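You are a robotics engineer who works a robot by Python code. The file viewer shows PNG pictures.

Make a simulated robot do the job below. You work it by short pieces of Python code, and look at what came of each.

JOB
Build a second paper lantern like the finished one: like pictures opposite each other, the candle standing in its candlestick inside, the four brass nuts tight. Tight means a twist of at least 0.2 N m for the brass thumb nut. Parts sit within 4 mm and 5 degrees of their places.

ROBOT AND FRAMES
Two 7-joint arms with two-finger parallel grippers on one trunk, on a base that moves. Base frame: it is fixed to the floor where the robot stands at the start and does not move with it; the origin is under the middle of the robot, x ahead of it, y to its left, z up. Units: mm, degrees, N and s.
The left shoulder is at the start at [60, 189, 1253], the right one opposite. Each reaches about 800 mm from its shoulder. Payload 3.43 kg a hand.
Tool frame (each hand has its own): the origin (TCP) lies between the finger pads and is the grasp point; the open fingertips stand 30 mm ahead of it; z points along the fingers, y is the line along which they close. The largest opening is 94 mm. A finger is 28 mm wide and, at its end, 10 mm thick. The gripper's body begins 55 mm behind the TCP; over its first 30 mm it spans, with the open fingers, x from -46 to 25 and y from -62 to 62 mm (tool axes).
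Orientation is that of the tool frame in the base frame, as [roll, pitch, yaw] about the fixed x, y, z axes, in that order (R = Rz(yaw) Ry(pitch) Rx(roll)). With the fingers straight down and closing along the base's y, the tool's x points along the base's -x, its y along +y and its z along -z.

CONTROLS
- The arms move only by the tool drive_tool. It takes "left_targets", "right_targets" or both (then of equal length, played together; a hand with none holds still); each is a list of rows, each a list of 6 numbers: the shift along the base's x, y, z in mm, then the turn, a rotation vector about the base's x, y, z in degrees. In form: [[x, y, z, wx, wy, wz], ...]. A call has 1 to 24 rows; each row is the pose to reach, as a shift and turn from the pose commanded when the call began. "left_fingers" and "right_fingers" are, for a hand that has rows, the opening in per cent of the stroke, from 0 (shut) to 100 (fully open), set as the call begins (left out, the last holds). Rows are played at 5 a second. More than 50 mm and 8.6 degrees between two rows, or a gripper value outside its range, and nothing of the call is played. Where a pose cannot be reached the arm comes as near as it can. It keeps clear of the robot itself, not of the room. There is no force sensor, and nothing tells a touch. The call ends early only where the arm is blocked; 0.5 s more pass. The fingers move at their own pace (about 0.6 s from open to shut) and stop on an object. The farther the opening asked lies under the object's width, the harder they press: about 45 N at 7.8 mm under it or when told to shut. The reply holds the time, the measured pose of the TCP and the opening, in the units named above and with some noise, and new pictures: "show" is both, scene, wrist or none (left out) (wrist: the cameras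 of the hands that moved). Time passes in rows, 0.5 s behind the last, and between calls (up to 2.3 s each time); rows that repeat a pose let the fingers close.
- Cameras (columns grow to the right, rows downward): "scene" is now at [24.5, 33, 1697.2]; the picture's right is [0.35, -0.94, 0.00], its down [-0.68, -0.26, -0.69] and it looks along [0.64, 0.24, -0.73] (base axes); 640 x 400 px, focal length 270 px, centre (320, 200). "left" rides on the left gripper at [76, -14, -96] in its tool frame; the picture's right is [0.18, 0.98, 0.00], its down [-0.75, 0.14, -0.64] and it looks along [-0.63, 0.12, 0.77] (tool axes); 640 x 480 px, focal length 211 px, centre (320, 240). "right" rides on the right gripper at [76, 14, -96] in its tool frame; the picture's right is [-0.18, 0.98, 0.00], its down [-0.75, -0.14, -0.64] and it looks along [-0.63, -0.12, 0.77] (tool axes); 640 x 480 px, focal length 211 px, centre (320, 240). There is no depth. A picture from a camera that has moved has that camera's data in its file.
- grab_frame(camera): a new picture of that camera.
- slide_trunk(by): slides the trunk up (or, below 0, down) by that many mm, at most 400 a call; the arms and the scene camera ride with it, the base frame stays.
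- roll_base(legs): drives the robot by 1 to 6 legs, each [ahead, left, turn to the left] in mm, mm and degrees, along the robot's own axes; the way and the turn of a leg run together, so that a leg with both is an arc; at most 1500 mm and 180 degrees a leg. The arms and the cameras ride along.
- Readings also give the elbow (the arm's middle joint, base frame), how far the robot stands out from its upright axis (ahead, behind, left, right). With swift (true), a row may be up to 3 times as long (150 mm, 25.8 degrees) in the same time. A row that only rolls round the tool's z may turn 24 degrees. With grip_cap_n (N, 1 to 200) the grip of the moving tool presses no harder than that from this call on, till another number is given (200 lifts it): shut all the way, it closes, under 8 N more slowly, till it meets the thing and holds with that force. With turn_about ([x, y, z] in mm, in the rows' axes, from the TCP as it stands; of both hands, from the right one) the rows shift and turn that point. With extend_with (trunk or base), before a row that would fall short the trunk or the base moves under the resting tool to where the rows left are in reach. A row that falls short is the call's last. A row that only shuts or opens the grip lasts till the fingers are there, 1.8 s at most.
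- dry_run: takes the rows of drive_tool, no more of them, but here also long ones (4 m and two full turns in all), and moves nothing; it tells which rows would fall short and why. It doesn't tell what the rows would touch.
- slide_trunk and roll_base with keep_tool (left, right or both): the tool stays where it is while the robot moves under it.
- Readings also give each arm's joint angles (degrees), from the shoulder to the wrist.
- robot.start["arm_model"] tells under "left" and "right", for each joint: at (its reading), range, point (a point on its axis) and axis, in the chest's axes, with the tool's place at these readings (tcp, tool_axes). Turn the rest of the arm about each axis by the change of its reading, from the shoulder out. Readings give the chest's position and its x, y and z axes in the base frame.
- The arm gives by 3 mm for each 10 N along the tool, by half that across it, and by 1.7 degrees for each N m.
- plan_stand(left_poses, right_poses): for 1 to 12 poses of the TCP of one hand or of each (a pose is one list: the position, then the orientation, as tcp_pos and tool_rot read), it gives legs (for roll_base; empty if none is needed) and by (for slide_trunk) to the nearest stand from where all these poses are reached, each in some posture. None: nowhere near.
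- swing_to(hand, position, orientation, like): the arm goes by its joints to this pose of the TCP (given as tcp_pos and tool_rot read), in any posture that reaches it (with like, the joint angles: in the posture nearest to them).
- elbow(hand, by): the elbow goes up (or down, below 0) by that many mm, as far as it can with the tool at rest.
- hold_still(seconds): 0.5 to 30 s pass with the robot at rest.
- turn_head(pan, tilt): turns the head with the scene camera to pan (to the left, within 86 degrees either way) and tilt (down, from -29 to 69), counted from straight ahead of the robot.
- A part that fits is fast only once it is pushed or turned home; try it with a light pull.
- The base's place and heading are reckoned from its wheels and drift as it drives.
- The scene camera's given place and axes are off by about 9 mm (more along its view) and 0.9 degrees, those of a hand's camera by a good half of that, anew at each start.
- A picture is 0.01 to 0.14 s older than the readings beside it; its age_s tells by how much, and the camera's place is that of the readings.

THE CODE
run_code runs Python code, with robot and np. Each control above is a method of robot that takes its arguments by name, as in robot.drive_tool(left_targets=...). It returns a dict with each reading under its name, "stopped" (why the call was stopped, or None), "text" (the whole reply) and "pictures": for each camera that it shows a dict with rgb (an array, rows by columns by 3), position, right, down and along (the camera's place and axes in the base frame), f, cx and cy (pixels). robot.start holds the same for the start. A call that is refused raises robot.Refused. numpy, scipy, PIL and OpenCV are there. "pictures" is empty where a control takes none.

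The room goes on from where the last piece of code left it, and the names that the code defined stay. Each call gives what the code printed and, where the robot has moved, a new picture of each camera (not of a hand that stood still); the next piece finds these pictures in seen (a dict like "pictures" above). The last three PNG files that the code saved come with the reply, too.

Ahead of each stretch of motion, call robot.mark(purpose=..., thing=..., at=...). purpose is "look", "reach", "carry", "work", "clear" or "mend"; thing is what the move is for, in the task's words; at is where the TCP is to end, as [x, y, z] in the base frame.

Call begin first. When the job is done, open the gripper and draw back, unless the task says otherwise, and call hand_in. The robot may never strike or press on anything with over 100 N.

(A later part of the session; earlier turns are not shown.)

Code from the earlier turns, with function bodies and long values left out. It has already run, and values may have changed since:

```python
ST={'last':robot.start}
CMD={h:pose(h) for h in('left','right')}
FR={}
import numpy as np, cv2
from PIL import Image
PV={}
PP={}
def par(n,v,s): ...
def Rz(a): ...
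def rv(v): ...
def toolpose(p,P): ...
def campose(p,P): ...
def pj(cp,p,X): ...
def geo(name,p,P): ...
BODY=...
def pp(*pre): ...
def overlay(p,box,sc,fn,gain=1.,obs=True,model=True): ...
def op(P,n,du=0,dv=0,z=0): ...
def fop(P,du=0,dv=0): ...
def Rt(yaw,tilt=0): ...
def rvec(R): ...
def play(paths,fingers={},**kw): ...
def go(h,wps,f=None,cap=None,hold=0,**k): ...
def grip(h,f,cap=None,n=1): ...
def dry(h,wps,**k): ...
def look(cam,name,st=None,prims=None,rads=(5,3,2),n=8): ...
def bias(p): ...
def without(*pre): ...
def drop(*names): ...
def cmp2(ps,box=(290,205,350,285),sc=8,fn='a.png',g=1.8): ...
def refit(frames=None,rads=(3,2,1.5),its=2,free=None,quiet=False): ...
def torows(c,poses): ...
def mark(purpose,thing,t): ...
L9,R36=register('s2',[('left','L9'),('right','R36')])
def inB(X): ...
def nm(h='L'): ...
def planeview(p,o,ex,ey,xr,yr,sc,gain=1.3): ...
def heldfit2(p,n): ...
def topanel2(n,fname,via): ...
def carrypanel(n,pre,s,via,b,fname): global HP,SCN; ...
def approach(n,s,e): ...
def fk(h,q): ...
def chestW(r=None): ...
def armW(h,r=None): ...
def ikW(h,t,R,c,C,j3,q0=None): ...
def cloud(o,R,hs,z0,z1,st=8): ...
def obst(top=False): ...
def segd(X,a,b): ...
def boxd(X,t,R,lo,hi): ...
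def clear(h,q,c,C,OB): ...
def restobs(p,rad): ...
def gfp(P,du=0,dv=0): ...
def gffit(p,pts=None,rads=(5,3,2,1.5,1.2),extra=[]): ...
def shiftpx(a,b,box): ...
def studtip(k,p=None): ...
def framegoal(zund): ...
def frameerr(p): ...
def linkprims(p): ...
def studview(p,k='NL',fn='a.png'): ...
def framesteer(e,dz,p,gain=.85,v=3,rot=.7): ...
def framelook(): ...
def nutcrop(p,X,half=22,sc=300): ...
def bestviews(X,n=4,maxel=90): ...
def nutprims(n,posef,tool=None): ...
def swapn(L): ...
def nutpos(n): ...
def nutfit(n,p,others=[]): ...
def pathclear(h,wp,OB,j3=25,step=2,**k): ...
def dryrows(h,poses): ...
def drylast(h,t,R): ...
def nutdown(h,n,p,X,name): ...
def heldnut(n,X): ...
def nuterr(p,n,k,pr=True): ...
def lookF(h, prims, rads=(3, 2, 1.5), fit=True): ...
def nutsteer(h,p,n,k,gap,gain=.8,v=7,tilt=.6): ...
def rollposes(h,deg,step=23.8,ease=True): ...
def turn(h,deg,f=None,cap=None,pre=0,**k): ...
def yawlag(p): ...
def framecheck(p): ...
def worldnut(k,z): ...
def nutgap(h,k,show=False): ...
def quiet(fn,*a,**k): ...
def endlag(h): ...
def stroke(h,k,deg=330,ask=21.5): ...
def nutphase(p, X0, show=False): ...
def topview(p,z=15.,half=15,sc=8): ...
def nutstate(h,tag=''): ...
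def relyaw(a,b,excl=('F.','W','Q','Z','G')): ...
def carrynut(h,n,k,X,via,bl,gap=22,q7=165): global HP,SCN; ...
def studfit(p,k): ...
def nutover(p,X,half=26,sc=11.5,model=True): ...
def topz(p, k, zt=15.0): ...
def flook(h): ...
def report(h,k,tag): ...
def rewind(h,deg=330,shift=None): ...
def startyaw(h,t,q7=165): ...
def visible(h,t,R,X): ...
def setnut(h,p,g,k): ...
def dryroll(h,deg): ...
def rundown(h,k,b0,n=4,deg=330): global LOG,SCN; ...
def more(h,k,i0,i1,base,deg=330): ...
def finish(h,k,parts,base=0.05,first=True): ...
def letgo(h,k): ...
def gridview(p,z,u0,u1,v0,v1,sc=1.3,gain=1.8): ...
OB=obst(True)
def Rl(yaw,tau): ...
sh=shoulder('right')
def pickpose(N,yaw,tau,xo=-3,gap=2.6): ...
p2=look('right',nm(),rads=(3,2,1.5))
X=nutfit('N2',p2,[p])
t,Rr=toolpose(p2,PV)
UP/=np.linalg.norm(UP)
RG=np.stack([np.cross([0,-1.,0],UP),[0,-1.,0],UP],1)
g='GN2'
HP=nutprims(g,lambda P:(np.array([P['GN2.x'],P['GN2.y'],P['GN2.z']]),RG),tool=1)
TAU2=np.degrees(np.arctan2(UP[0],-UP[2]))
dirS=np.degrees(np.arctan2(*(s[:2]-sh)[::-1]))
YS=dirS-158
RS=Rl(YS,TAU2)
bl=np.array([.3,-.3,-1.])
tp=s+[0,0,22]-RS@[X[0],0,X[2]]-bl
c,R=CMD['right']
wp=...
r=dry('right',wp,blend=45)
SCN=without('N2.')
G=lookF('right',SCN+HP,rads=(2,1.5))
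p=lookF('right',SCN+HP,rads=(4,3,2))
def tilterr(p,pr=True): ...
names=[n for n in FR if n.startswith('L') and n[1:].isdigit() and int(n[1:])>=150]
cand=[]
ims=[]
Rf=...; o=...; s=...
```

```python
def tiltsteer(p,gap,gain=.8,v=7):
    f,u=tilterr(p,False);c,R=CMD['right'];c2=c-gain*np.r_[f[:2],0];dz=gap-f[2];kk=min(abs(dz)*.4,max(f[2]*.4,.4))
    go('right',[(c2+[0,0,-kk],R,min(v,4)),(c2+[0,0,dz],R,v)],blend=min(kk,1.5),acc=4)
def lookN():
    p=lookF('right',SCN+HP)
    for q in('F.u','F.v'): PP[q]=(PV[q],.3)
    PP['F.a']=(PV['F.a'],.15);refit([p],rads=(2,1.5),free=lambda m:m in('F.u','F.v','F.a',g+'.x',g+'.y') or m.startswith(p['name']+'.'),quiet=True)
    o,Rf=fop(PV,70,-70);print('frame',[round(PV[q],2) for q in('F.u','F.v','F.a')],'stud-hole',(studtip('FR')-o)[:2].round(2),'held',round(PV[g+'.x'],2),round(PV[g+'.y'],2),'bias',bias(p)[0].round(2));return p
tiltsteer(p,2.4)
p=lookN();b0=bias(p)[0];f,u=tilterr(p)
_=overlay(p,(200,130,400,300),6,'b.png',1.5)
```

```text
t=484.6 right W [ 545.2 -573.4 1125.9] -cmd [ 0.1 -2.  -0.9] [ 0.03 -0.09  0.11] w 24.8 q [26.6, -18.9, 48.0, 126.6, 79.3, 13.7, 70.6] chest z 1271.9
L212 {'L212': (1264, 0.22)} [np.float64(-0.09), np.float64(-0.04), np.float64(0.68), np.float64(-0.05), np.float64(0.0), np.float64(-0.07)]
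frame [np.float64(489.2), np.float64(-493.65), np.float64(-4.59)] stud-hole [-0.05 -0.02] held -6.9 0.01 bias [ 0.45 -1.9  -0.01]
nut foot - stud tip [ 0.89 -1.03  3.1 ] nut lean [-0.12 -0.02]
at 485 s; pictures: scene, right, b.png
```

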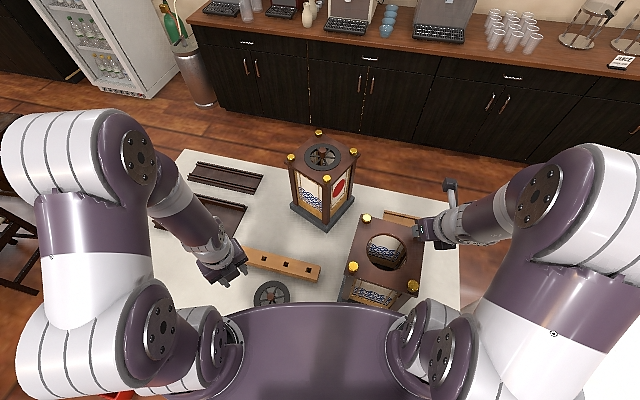

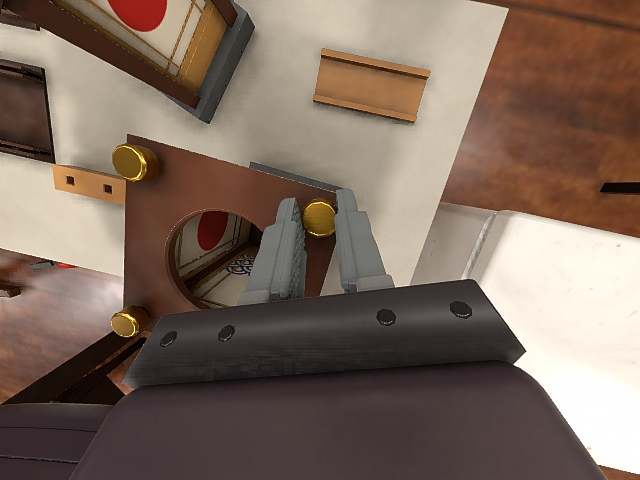

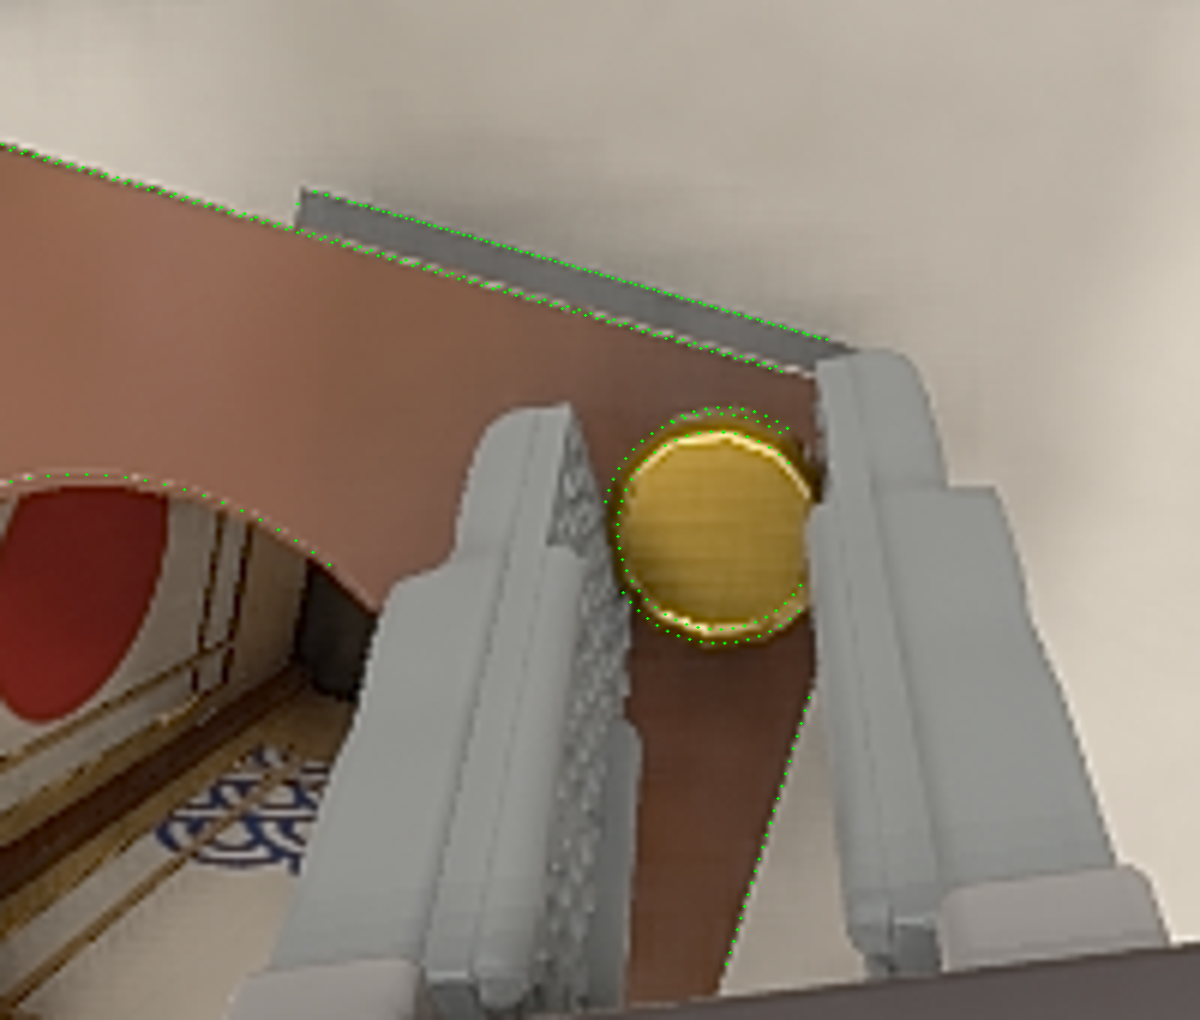

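```python
PV[g+'.x']=-7.15;PP[g+'.x']=(-7.15,.02)
tiltsteer(p,1.4,gain=.75,v=2)
p=lookN();b0=bias(p)[0];f,u=tilterr(p)
if np.hypot(*f[:2])<.9:
    tiltsteer(p,-5.2,gain=.7,v=2)
    p1=lookN();print('lag',bias(p1)[0]-b0);f,u=tilterr(p1)
    cmp2([p,p1],(290,185,350,255),8,'a.png',1.5)
```

```text
t=485.4 right W [ 546.  -572.9 1124.6] -cmd [ 1.4 -2.3 -0.6] [ 0.03 -0.09  0.11] w 24.8 q [26.4, -18.9, 48.4, 126.5, 80.8, 13.5, 69.2] chest z 1271.9
L213 {'L213': (1272, 0.18)} [np.float64(-0.61), np.float64(-0.26), np.float64(-0.08), np.float64(0.02), np.float64(0.08), np.float64(-0.03)]
frame [np.float64(489.31), np.float64(-493.78), np.float64(-4.59)] stud-hole [-0.16  0.1 ] held -7.15 0.0 bias [ 0.49 -2.04 -0.35]
nut foot - stud tip [ 0.18 -0.4   1.06] nut lean [-0.08 -0.02]
t=486.7 right W [ 544.5 -572.  1119.4] -cmd [ 0.  -1.7  0.5] [-0.02 -0.21  0.07] w 24.8 q [26.2, -18.8, 49.5, 126.2, 85.2, 13.2, 65.0] chest z 1272.0
L214 {'L214': (1270, 0.18)} [np.float64(-0.48), np.float64(-0.41), np.float64(0.47), np.float64(0.04), np.float64(0.05), np.float64(-0.03)]
frame [np.float64(489.4), np.float64(-493.84), np.float64(-4.6)] stud-hole [-0.24  0.18] held -7.15 0.0 bias [ 0.11 -1.52  1.85]
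lag [-0.37993562  0.51345981  2.19662855]
nut foot - stud tip [-0.23  0.34 -2.99] nut lean [-0.22  0.05]
at 487 s; pictures: scene, right, a.png
```

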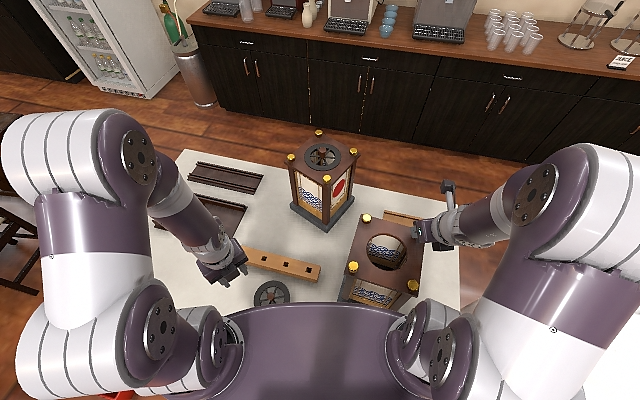

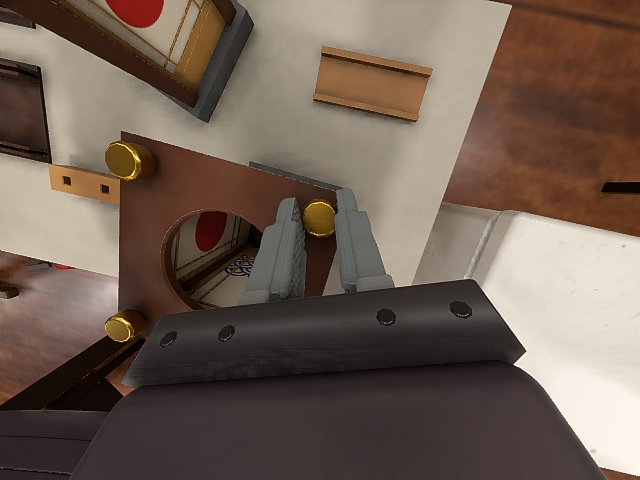

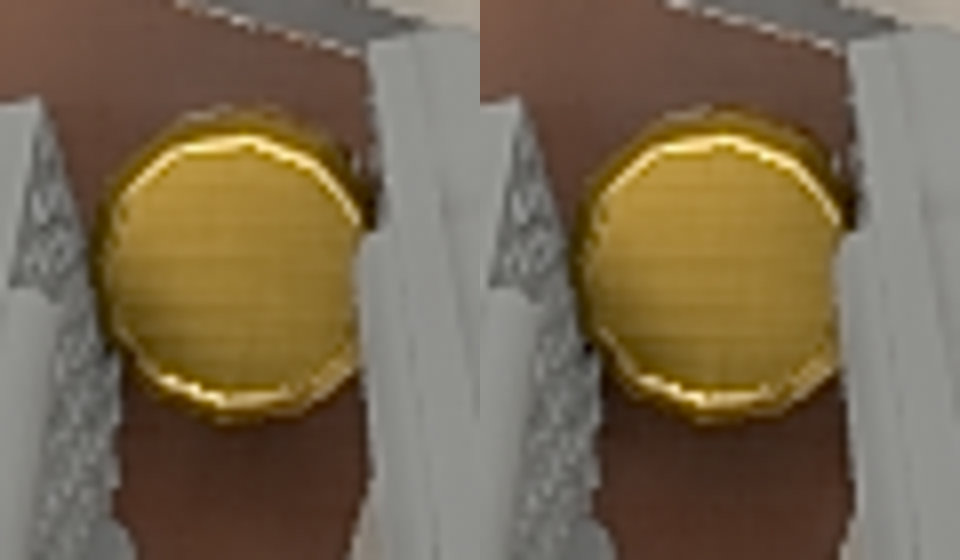

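```python
h='right';k='FR';c0,R0=CMD[h];s=studtip(k);bl=np.array([.3,-1.2,-.5])
q0=np.array([-2.7,0,26.85]);hc0=c0+R0@q0;q1=np.array([0,0,22.6]);hc1=s+[0,0,-3.1+10.4]-bl
w=rvec(Rt(YS)@R0.T);P=[(c0,R0)]*2;rolls=[0,2,6,12,19.5]
for fr,ps in zip([.16,.42,.68,.89,1.],rolls):
    R=rv(w*fr)@R0@Rz(-ps);hc=hc0+(hc1-hc0)*min(1,fr*2);P.append((hc-R@(q0+(q1-q0)*fr),R))
tot=startyaw(h,s)-YS;print(tot,[round(float(np.linalg.norm(rvec(b[1]@a[1].T))),1) for a,b in zip(P,P[1:])])
print('lowest finger corner',[round(min((c+R@[x,y,30])[2] for x in(-14,14) for y in(-30,30)),1) for c,R in P])
sv=CMD[h];CMD[h]=P[-1];P+=rollposes(h,-(tot-rolls[-1]));CMD[h]=sv
print(len(P),P[-1][0],np.degrees(np.arctan2(-P[-1][1][1,0],-P[-1][1][0,0])))
r=robot.dry_run(right_targets=torows(CMD[h],P[:24]));print(r['text'][:300])
```

```text
323.0238611842433 [0.0, 4.0, 6.9, 7.7, 8.0, 8.0]
lowest finger corner [np.float64(1085.8), np.float64(1085.8), np.float64(1086.4), np.float64(1087.2), np.float64(1087.5), np.float64(1087.8), np.float64(1088.3)]
21 [ 553.02573592 -567.84942155 1118.31364049] 163.6443823451813
right hand would fall short: row 15, 16, 17, 18, 19, 20, 21 (row 15: joint 4, 5 at its end (1 is at the shoulder); short by 2.0 mm and 28.0 degrees; another posture of the arm reaches the last pose; with extend_with the robot looks for a place from which the rows are in reach)
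at 487 s; pictures: scene
```

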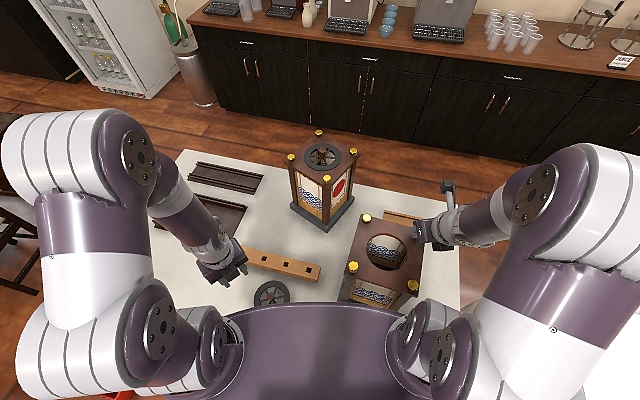

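```python
rows=np.array(torows(CMD[h],P));print(rows[:,3:].round())
for i in range(1,len(rows)):
    v=rows[i,3:];n=np.linalg.norm(v)
    if n>1e-6:
        alt=v-360*v/n
        if np.linalg.norm(alt-rows[i-1,3:])<np.linalg.norm(v-rows[i-1,3:]): rows[i,3:]=alt
print(rows[12:,3:].round())
r=robot.dry_run(right_targets=rows.tolist());print(r['text'][:400])
c,C=chestW();q=np.array(ST['last']['right_joint angles'])
for t_,R_ in P[1:9]+P[-1:]:
    q,er=ikW(h,t_,R_,c,C,45,q);print(q.round(),round(er,1))
```

```text
[[   0.    0.    0.]
 [   0.    0.    0.]
 [  -4.    2.    0.]
 [ -10.    4.    2.]
 [ -16.    6.    6.]
 [ -22.    7.   12.]
 [ -24.    6.   19.]
 [ -25.    4.   33.]
 [ -26.   -2.   55.]
 [ -26.   -7.   78.]
 [ -26.  -13.  100.]
 [ -24.  -19.  123.]
 [ -22.  -26.  145.]
 [ -18.  -33.  167.]
 [  11.   35. -162.]
 [   3.   33. -140.]
 [  -3.   30. -117.]
 [  -8.   27.  -95.]
 [ -13.   24.  -73.]
 [ -17.   20.  -50.]
 [ -19.   18.  -36.]]
[[ -22.  -26.  145.]
 [ -18.  -33.  167.]
 [ -13.  -41.  189.]
 [  -5.  -49.  211.]
 [   6.  -59.  231.]
 [  22.  -71.  250.]
 [  47.  -87.  265.]
 [  90. -108.  269.]
 [ 133. -124.  258.]]
every row is in reach
[ 26. -14.  45. 129.  95.  13.  56.] 0.0
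[ 23. -14.  45. 126.  65.  11.  88.] 0.0
[ 21. -13.  45. 120.  25.  16. 128.] 0.0
[ 18. -10.  45. 115.   8.  23. 142.] 0.0
[ 16.  -8.  45. 111.   2.  29. 144.] 0.0
[ 15.  -6.  45. 108.  -0.  33. 139.] 0.0
[ 15.  -6.  45. 108.  -0.  33. 125.] 0.0
[ 15.  -6.  45. 108.  -0.  33. 102.] 0.0
[  15.   -6.   45.  108.   -0.   33. -165.] 0.0
at 487 s; pictures: scene
```

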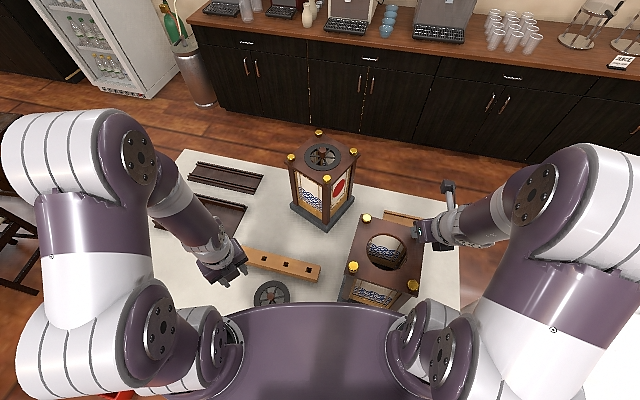

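```python
P=[(c0,R0)]*2;frs=[.08,.2,.32,.45,.6,.77,.92,1.];rolls=[0,2,5,9,14,20,27,35]
for fr,ps in zip(frs,rolls):
    R=rv(w*fr)@R0@Rz(-ps);hc=hc0+(hc1-hc0)*min(1,fr*2.5);P.append((hc-R@(q0+(q1-q0)*fr),R))
print([round(float(np.linalg.norm(rvec(b[1]@a[1].T))),1) for a,b in zip(P,P[1:])],[round(float(min((c+R@[x,y,30])[2] for x in(-14,14) for y in(-32,32))),1) for c,R in P])
print(robot.dry_run(right_targets=torows(CMD[h],P))['text'][:200])
mark('work','brass thumb nut',P[-1][0]+bl)
play({h:P},{h:42})
SCN=without('QFR.stud')
NL_=[];NL_.append(report(h,k,'upright'));p=NL_[-1][0];print(bias(p))
cmp2([p1,p],(280,160,360,260),6,'a.png',1.5)
```

```text
[0.0, 2.0, 3.6, 4.3, 5.2, 6.3, 7.4, 8.0, 8.2] [1085.8, 1085.8, 1086.2, 1086.4, 1086.6, 1086.6, 1086.6, 1086.9, 1087.7, 1088.3]
every row is in reach
t=489.4 right W [ 555.9 -569.5 1117.2] -cmd [ 2.8 -1.6 -1.1] [0.14 0.03 0.01] w 42.0 q [16.3, 25.8, -9.6, 140.6, 0.7, 23.2, 121.8] chest z 1271.9
upright t=489.4 w=42.0 lag -0.01 top 22.28 corner  5.7 axis [-0.19 -1.53] tcp z 1117.7 F 489.9 -493.2 -4.52 q7 121.8
(array([ 2.54301205, -1.39453338, -0.60166811]), array([ 0.22010642,  0.01869983, -0.01259188]))
at 489 s; pictures: scene, right, a.png
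```

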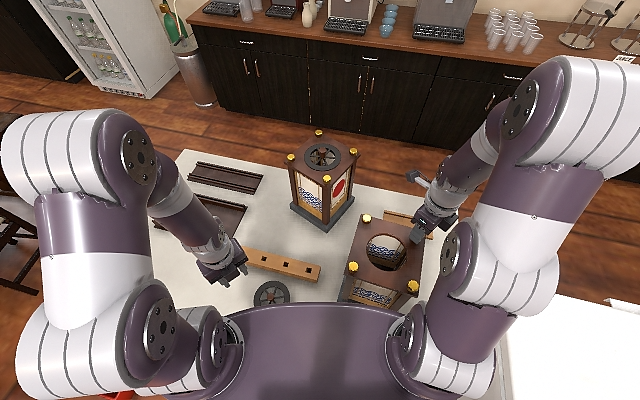

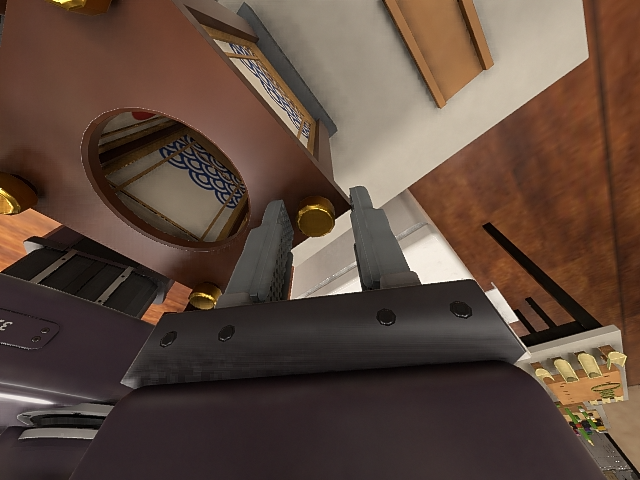

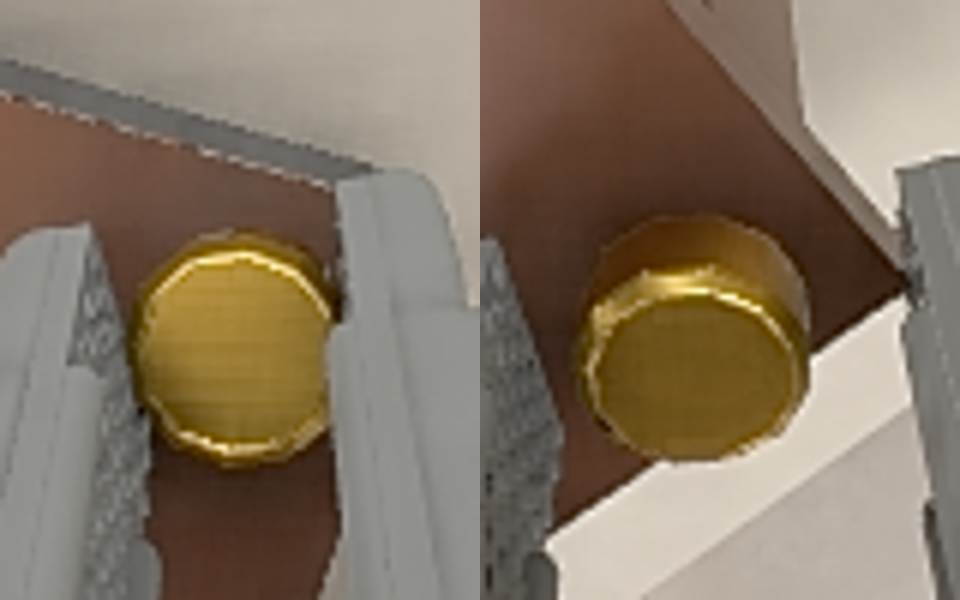

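```python
p,z,X=NL_[-1];sh_=CMD[h][1]@np.r_[X[:2],0]*.85;print(sh_)
rewind(h,tot-35,sh_)
NL_.append(report(h,k,'open'));p=NL_[-1][0];print(bias(p),ST['last']['right_joint angles'])
dryroll(h,330)
cmp2([NL_[-2][0],p],(280,160,360,260),6,'a.png',1.5)
```

```text
[-1.16451763e+00  6.01066711e-01  4.88613756e-17]
open    t=493.2 w=31.9 lag -0.08 top 23.16 corner  5.1 axis [ 1.35 -0.61] tcp z 1118.0 F 489.7 -493.4 -4.48 q7 -165.0
(array([ 0.67993332, -1.56892678, -0.34721514]), array([-0.00357684, -0.00225168, -0.07612718])) [15.8, 20.6, -0.5, 136.5, -0.1, 23.3, -165.0]
every row is in reach
at 493 s; pictures: scene, right, a.png
```

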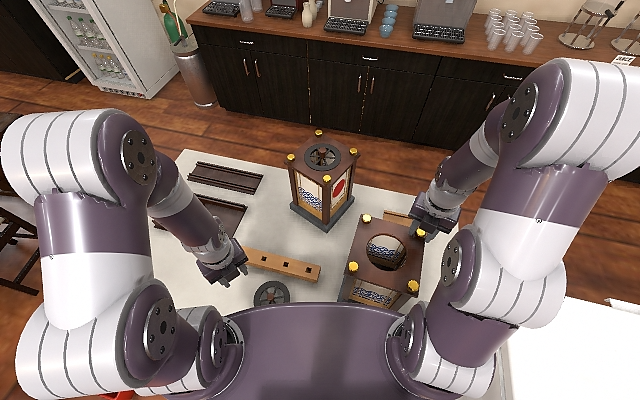

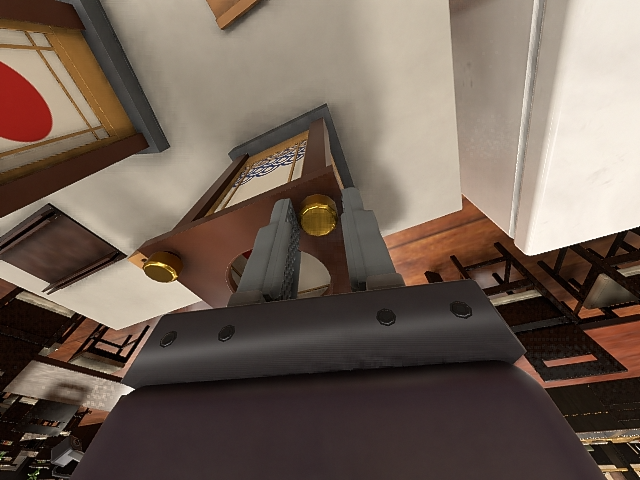

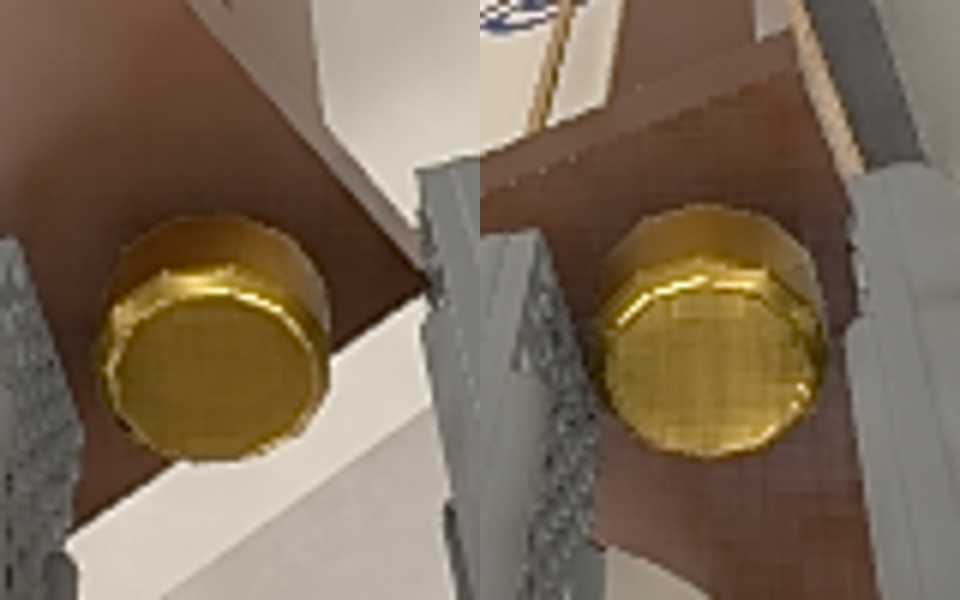

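```python
c,R=CMD[h];c=c+R@[1.0,-.5,0];play({h:[(c,R)]},{})
p=quiet(flook,h);print(topz(p,k));b0=bias(p)[0]
P=[(c,R),(c,R),(c-[0,0,1.2],R),(c-[0,0,2.3],R)];sv=CMD[h];CMD[h]=P[-1];P+=rollposes(h,330);CMD[h]=sv
play({h:P},{h:0})
NL_.append(report(h,k,'end 1'));p=NL_[-1][0];print('lag',bias(p)[0]-b0)
cmp2([NL_[-2][0],p],(280,160,360,260),6,'a.png',1.5)
```

```text
t=493.7 right W [ 553.2 -569.9 1117.8] -cmd [ 0.2 -2.9 -0.5] [-0.12 -0.07  0.08] w 31.9 q [15.8, 20.7, -0.6, 136.2, -0.1, 23.6, -165.1] chest z 1271.9
(np.float64(23.35548862700866), np.float64(4.410594141466703), array([ 0.51, -0.6 , 16.56]))
t=498.2 right W [ 553.6 -569.2 1116.6] -cmd [ 0.6 -2.1  0.6] [-0.24  0.15 -0.11] w 24.8 q [15.6, 16.7, 7.4, 131.5, -0.6, 24.4, 165.7] chest z 1271.9
end 1   t=498.2 w=24.8 lag  0.01 top 21.60 corner  7.7 axis [-0.21  0.19] tcp z 1117.6 F 489.8 -493.6 -4.41 q7 165.7
lag [1.0765723  0.55235296 1.23727219]
at 498 s; pictures: scene, right, a.png
```

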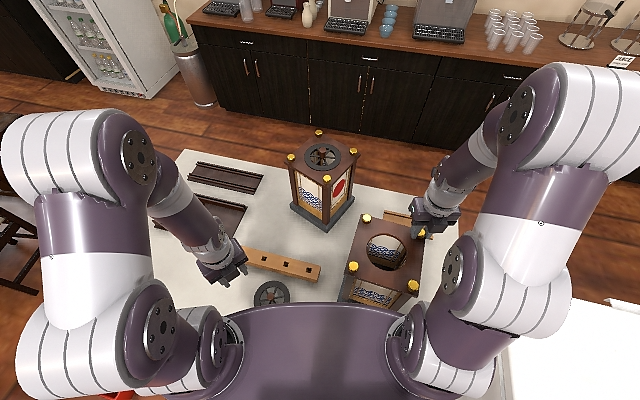

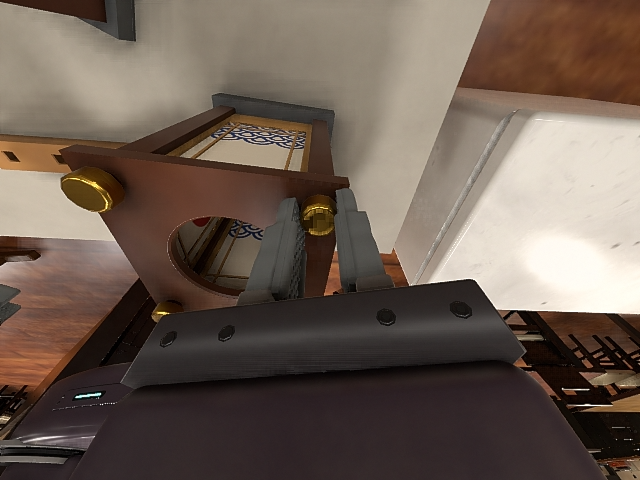

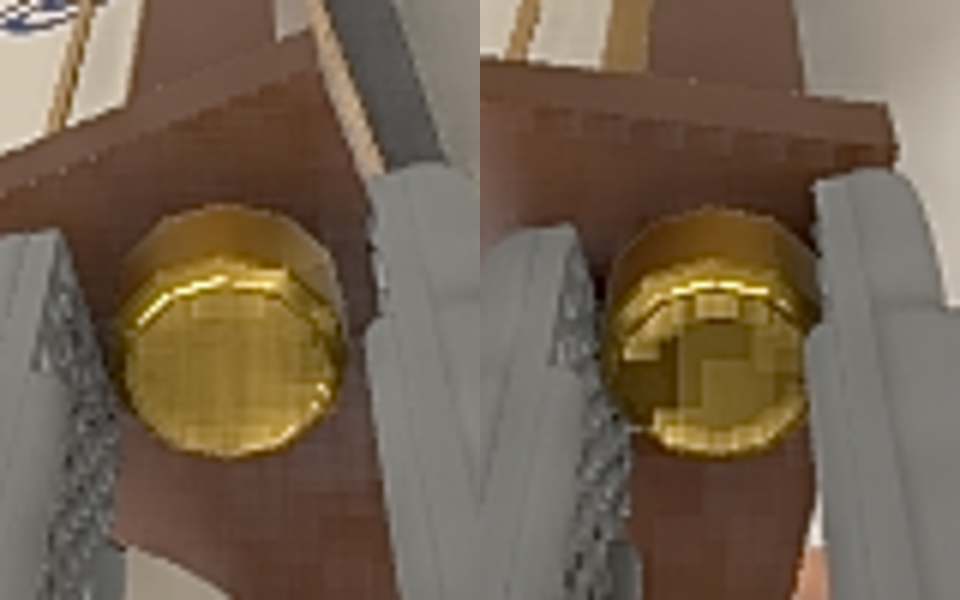

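```python
rewind(h,330,np.array([0,0,1111.8-CMD[h][0][2]-b0[2]]));NL_.append(report(h,k,'open'))
base=np.mean([yawlag(x[0]) for x in NL_]);print(base)
ok=more(h,k,2,4,base);print(ok)
cmp2([NL_[-2][0],NL_[-1][0]],(280,160,360,260),6,'a.png',1.5)
```

```text
open    t=503.0 w=31.8 lag -0.13 top 21.21 corner  6.8 axis [1.07 0.63] tcp z 1111.3 F 489.7 -493.5 -4.46 q7 -163.8
-0.053289044077361125
end 2   t=506.8 w=24.5 lag  0.06 top 18.37 corner  3.8 axis [0.35 0.23] tcp z 1109.9 F 489.9 -493.5 -4.45 q7 165.4
open    t=510.7 w=31.7 lag  0.09 top 20.34 corner  1.4 axis [1.08 0.21] tcp z 1110.6 F 489.9 -493.4 -4.49 q7 -164.9
end 3   t=514.6 w=24.9 lag  0.16 top 18.44 corner 22.2 axis [1.16 0.39] tcp z 1109.9 F 490.0 -493.5 -4.44 q7 165.3
open    t=518.3 w=32.0 lag -0.00 top 20.47 corner  1.9 axis [0.81 0.11] tcp z 1111.4 F 489.9 -493.3 -4.49 q7 -164.7
end 4   t=522.1 w=24.8 lag  0.15 top 18.99 corner  8.1 axis [0.54 0.56] tcp z 1110.6 F 489.8 -493.4 -4.43 q7 165.7
open    t=526.0 w=32.0 lag  0.14 top 19.59 corner  9.3 axis [ 0.42 -0.72] tcp z 1110.8 F 489.8 -493.3 -4.49 q7 -165.2
True
at 526 s; pictures: scene, right, a.png
```

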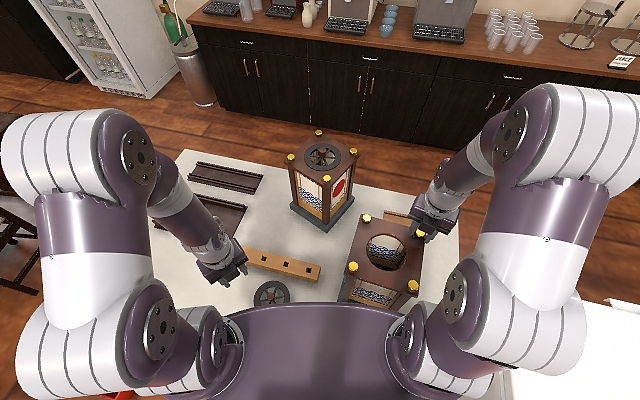

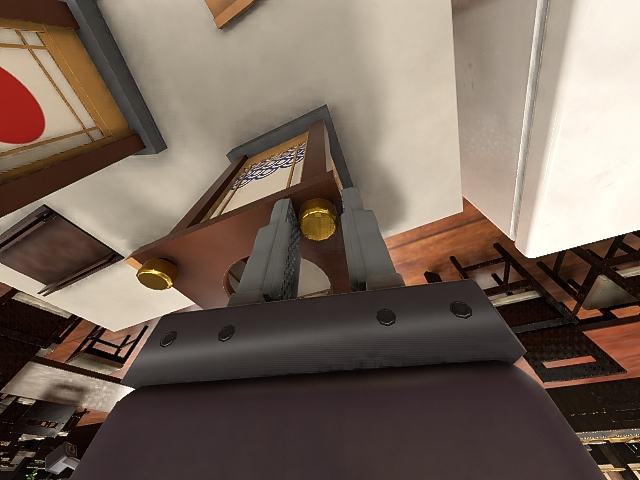

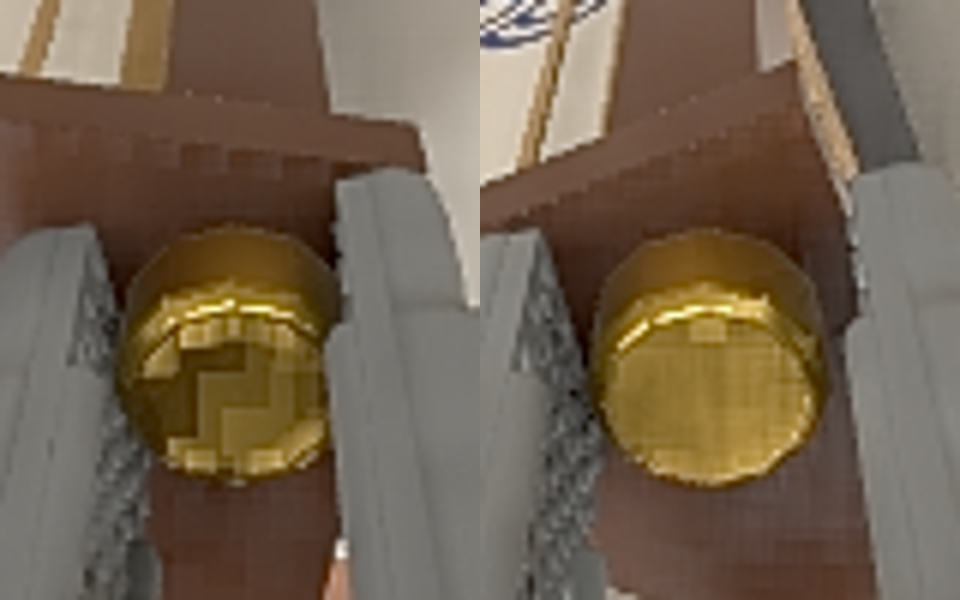

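```python
opens=[x[0] for x in NL_ if x[0]['read']['right_width']>30 and x[0]['read']['right_joint angles'][6]<-150]
o,Rf=fop(PV,70,-70);o=o+Rf[:,2]*PV['F.h'];ims=[]
for q in opens:
    cp=campose(q,PV);d=o-cp[0];d[2]=0;d/=np.linalg.norm(d);a=np.cross(d,[0,0,1.])
    im=planeview(q,o,a,np.array([0,0,1.]),(-15,15),(-25,45),10,gain=1.5)[:700,:300].copy()
    for zz in(0,10,20,30): cv2.line(im,(0,int((45-zz)*10)),(14,int((45-zz)*10)),(0,255,0),1)
    ims.append(im)
Image.fromarray(np.hstack(ims)).save('a.png')
pl=quiet(lookF,'left',SCN);ims=[]
for kk in('NL','FL','FR','NR'):
    X=studtip(kk)*[1,1,0]+[0,0,1086.5];im,D,el=nutcrop(pl,X);ims.append(im);print(kk,D,el)
Image.fromarray(np.hstack(ims)).save('b.png')
```

```text
NL 365.5316079131717 10.188745484154454
FL 412.7626627251584 9.012521875773656
FR 538.0786356007269 6.901752217112815
NR 502.1305570404522 7.39852695227337
at 526 s; pictures: a.png, b.png
```

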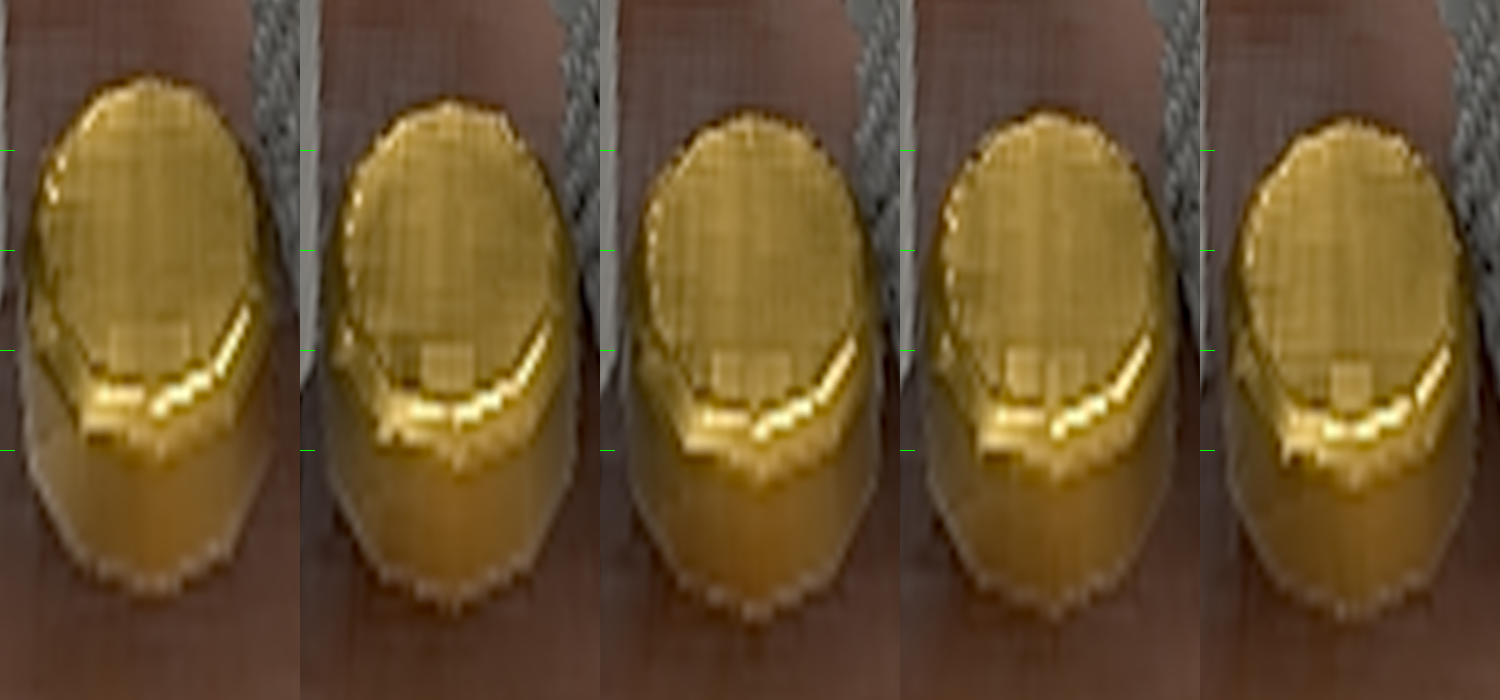

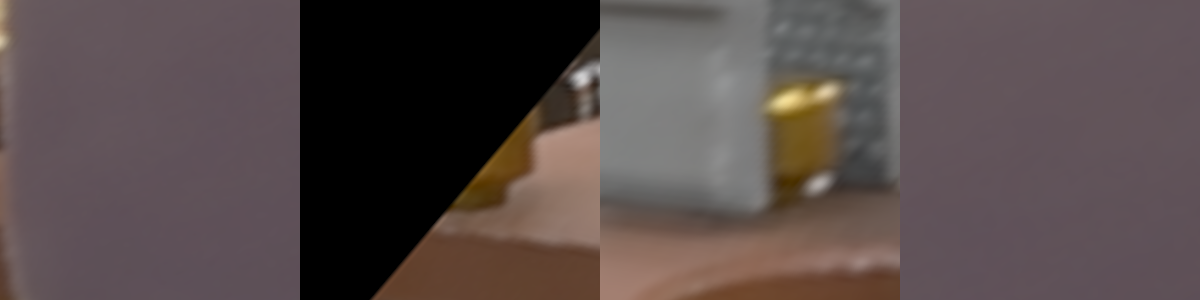

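```python
done=finish(h,k,[200,130],0.08);print(done)
cmp2([NL_[-2][0],NL_[-1][0]],(280,160,360,260),6,'a.png',1.5)
```

```text
+200    t=528.9 w=24.3 lag  0.82 top 17.28 corner 12.3 axis [-1.55  0.35] tcp z 1111.4 F 489.6 -493.5 -4.48 q7 34.7
True
at 529 s; pictures: scene, right, a.png
```

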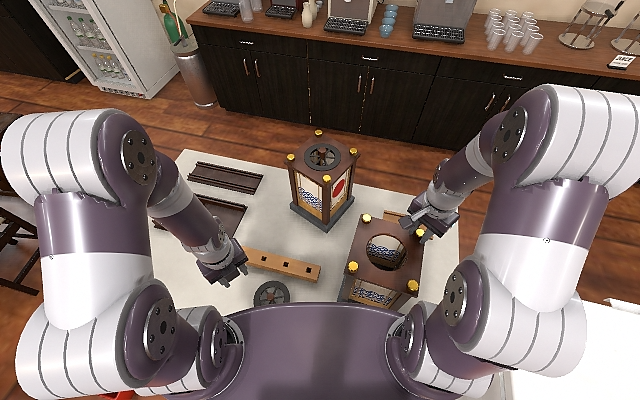

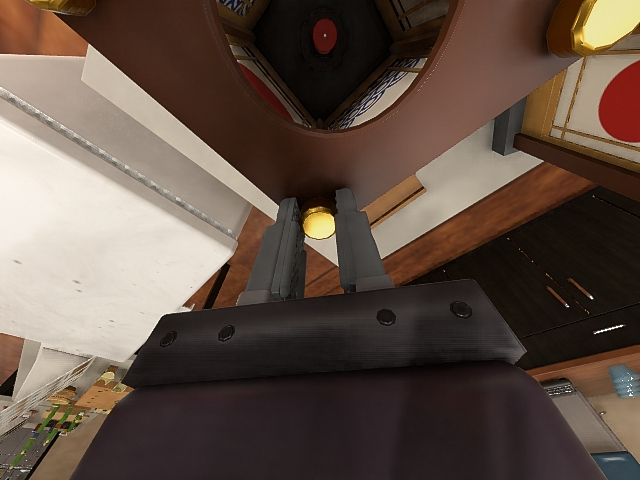

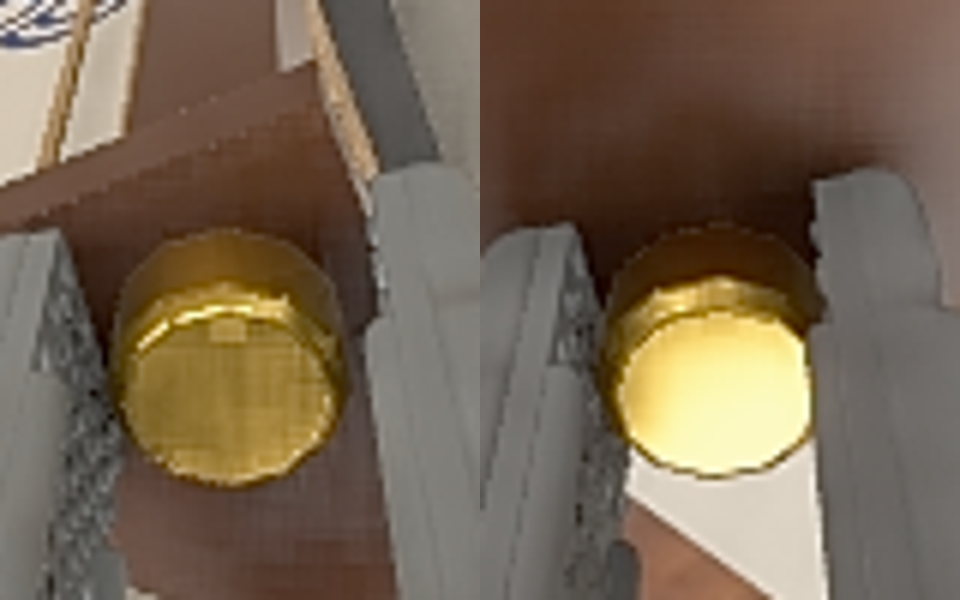

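```python
quiet(turn,h,45);NL_.append(report(h,k,'+45'))
cmp2([NL_[-2][0],NL_[-1][0]],(280,160,360,260),6,'a.png',1.5)
```

```text
+45     t=529.9 w=24.9 lag  0.55 top 17.42 corner  9.9 axis [-0.45  0.63] tcp z 1111.2 F 489.7 -493.4 -4.63 q7 79.4
at 530 s; pictures: scene, right, a.png
```

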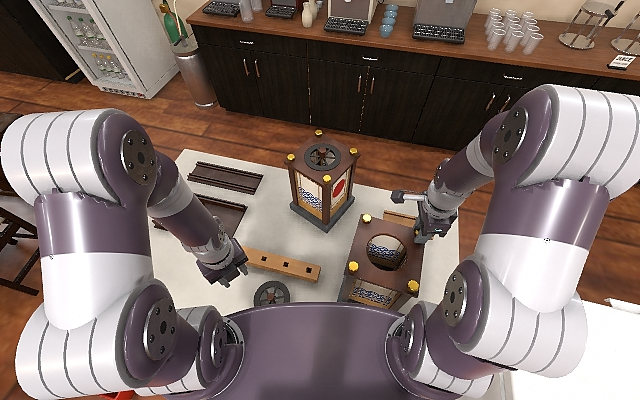

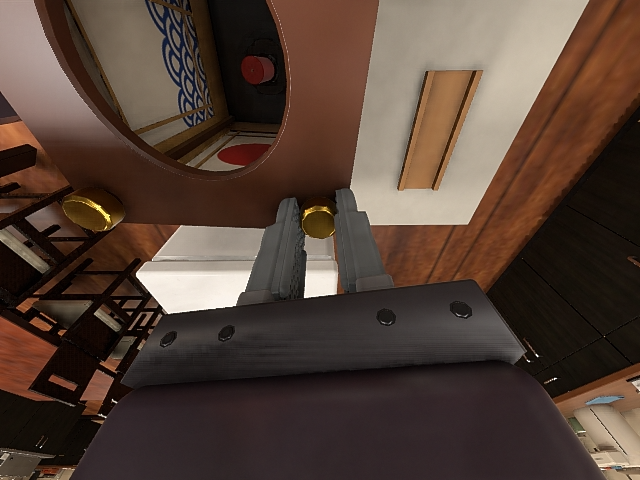

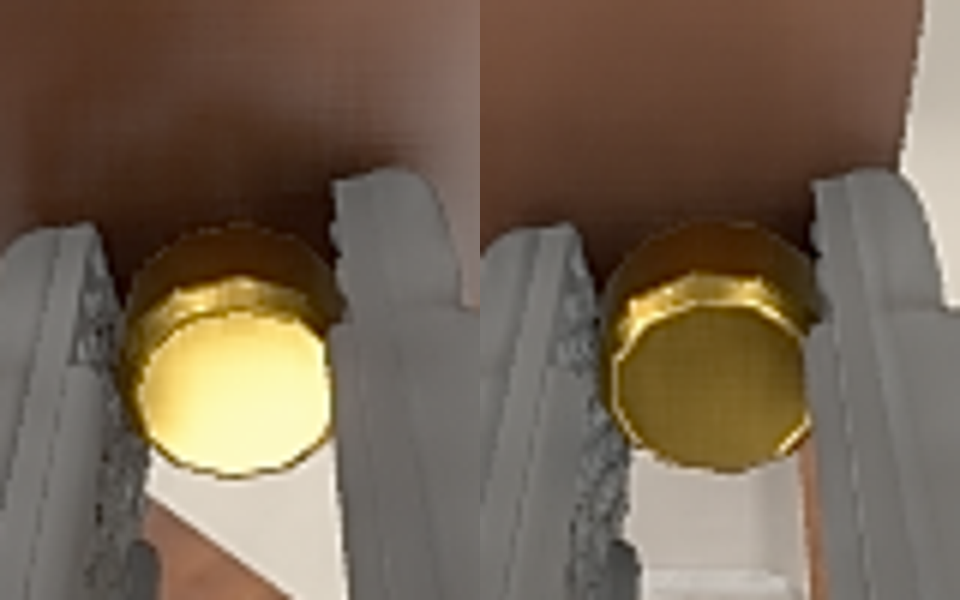

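```python
pd=letgo(h,k)
cmp2([NL_[-2][0],NL_[-1][0]],(280,160,360,260),6,'a.png',1.5)
pl=quiet(lookF,'left',SCN);X=studtip('FR')*[1,1,0]+[0,0,1086.5];im,D,el=nutcrop(pl,X,sc=500);Image.fromarray(im).save('b.png')
```

```text
let go  t=530.6 w=39.6 lag  0.04 top 17.47 corner  6.9 axis [-0.29  0.66] tcp z 1111.6 F 489.4 -493.4 -4.58 q7 80.0
turn [ 0.053 -0.062 -0.507] shift [-0.86 -0.45  0.57]
at 531 s; pictures: scene, right, a.png, b.png
```

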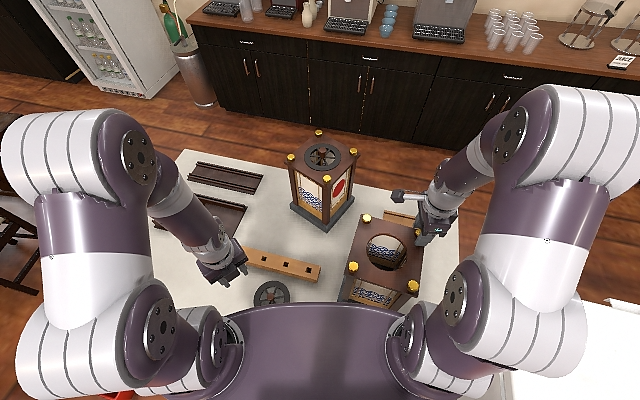

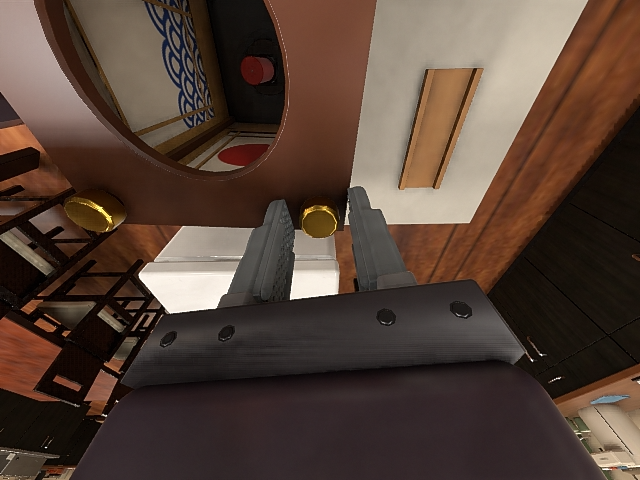

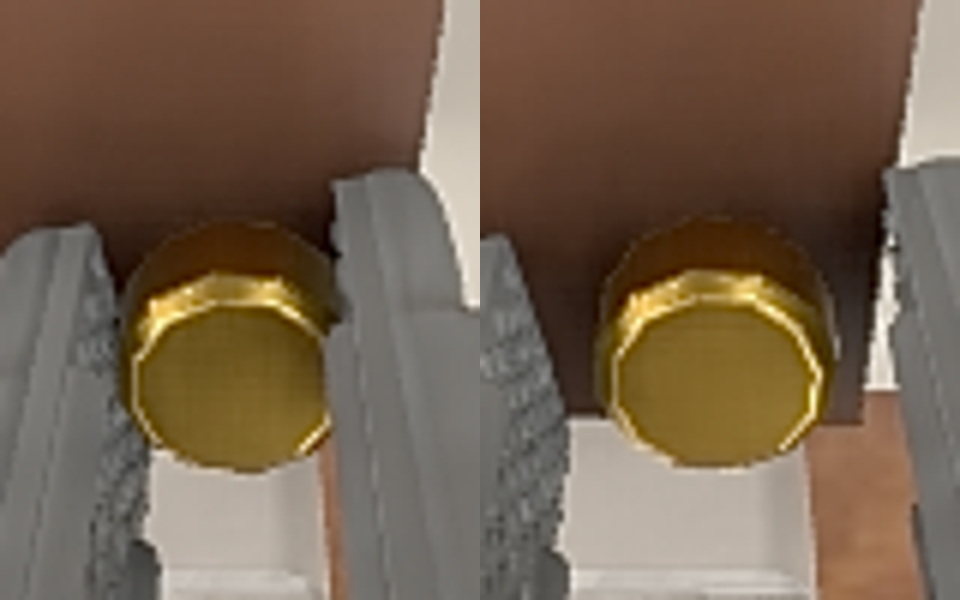

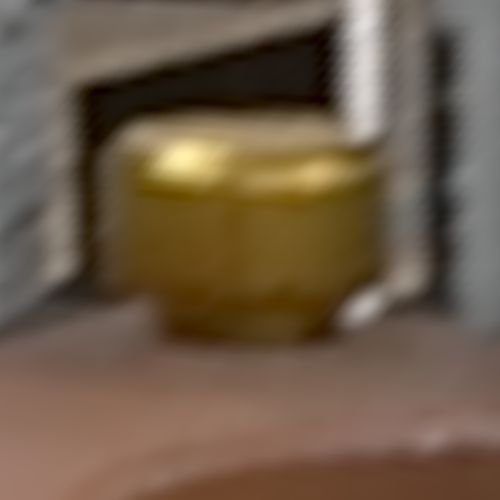

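```python
SCN=SCN+worldnut('FR',.85)
oM,RM=op(PV,'M');cM=np.r_[oM[:2],1081.];cV=np.array([PV['V.u'],PV['V.v'],809.])
def seenin(X,maxd=800,minel=20):
    out=[]
    for n,q in FR.items():
        try: cp=campose(q,PV)
        except Exception: continue
        uv,dz=pj(cp,q,X[None]);uv=uv[0];H,Wd=q['img'].shape[:2];d=cp[0]-X;el=np.degrees(np.arctan2(d[2],np.hypot(*d[:2])))
        if dz[0]>0 and 25<uv[0]<Wd-25 and 25<uv[1]<H-25 and el>minel and np.linalg.norm(d)<maxd and (q['cam']=='scene' or cv2.pointPolygonTest(BODY[q['cam']].astype(np.float32),(float(uv[0]),float(uv[1])),True)<-25):
            out.append((round(float(dz[0]/q['f']/np.sqrt(np.sin(np.radians(el)))),2),n,q['cam'],round(float(np.linalg.norm(d))),round(el)))
    return sorted(out)
print(seenin(cM,1100,15)[:14]);print(seenin(cV)[:14])
```

```text
[(1.44, 'L172', 'left', 319, 24), (1.44, 'L178', 'left', 320, 24), (1.45, 'L174', 'left', 320, 24), (1.46, 'L168', 'left', 324, 25), (1.46, 'L170', 'left', 323, 25), (1.46, 'L176', 'left', 321, 24), (1.47, 'L167', 'left', 327, 26), (1.52, 'L166', 'left', 336, 29), (1.54, 'R16', 'right', 349, 25), (2.13, 'L143', 'left', 435, 19), (2.13, 'L144', 'left', 434, 18), (2.13, 'L145', 'left', 434, 18), (2.14, 'L52', 'left', 444, 21), (2.18, 'L148', 'left', 433, 17)]
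[(1.28, 'R31', 'right', 373, 76), (1.4, 'L121', 'left', 445, 56), (1.4, 'L122', 'left', 445, 56), (1.45, 'R30', 'right', 420, 77), (1.46, 'L50', 'left', 339, 30), (1.52, 'L102', 'left', 473, 59), (1.53, 'L101', 'left', 479, 59), (1.57, 'R25', 'right', 384, 70), (1.61, 'L132', 'left', 528, 44), (1.61, 'L133', 'left', 528, 44), (1.61, 'L2', 'left', 570, 46), (1.61, 'L21', 'left', 500, 61), (1.68, 'L206', 'left', 366, 69), (1.68, 'L226', 'left', 366, 69)]
at 531 s; pictures: none, as the robot has not moved
```

```python
pS=look('scene',nm(),rads=(4,3,2));drop(pS['name'])
ims=[]
for q in (FR['L166'],FR['R16'],FR['L172'],pS):
    ims.append(planeview(q,cM,RM[:,0],RM[:,1],(-95,95),(-95,95),2,gain=1.7)[:380,:380])
row1=np.hstack(ims);ims=[]
for q in (FR['R31'],FR['L121'],FR['L206'],pl):
    ims.append(planeview(q,cV,np.array([1.,0,0]),np.array([0,1.,0]),(-76,76),(-76,76),2.5,gain=1.5)[:380,:380])
Image.fromarray(np.vstack([row1,np.hstack(ims)])).save('a.png')
ims=[nutcrop(FR[n],X,half=66,sc=500)[0] for n,X in(('L172',cM+[0,0,10]),('R16',cM+[0,0,10]),('L50',cV+[0,0,10]))]
Image.fromarray(np.hstack(ims)).save('b.png')
```

```text
L231 {'L231': (988, 0.23)} [np.float64(-0.25), np.float64(-0.18), np.float64(0.51), np.float64(0.08), np.float64(-0.03), np.float64(-0.08)]
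at 531 s; pictures: a.png, b.png
```

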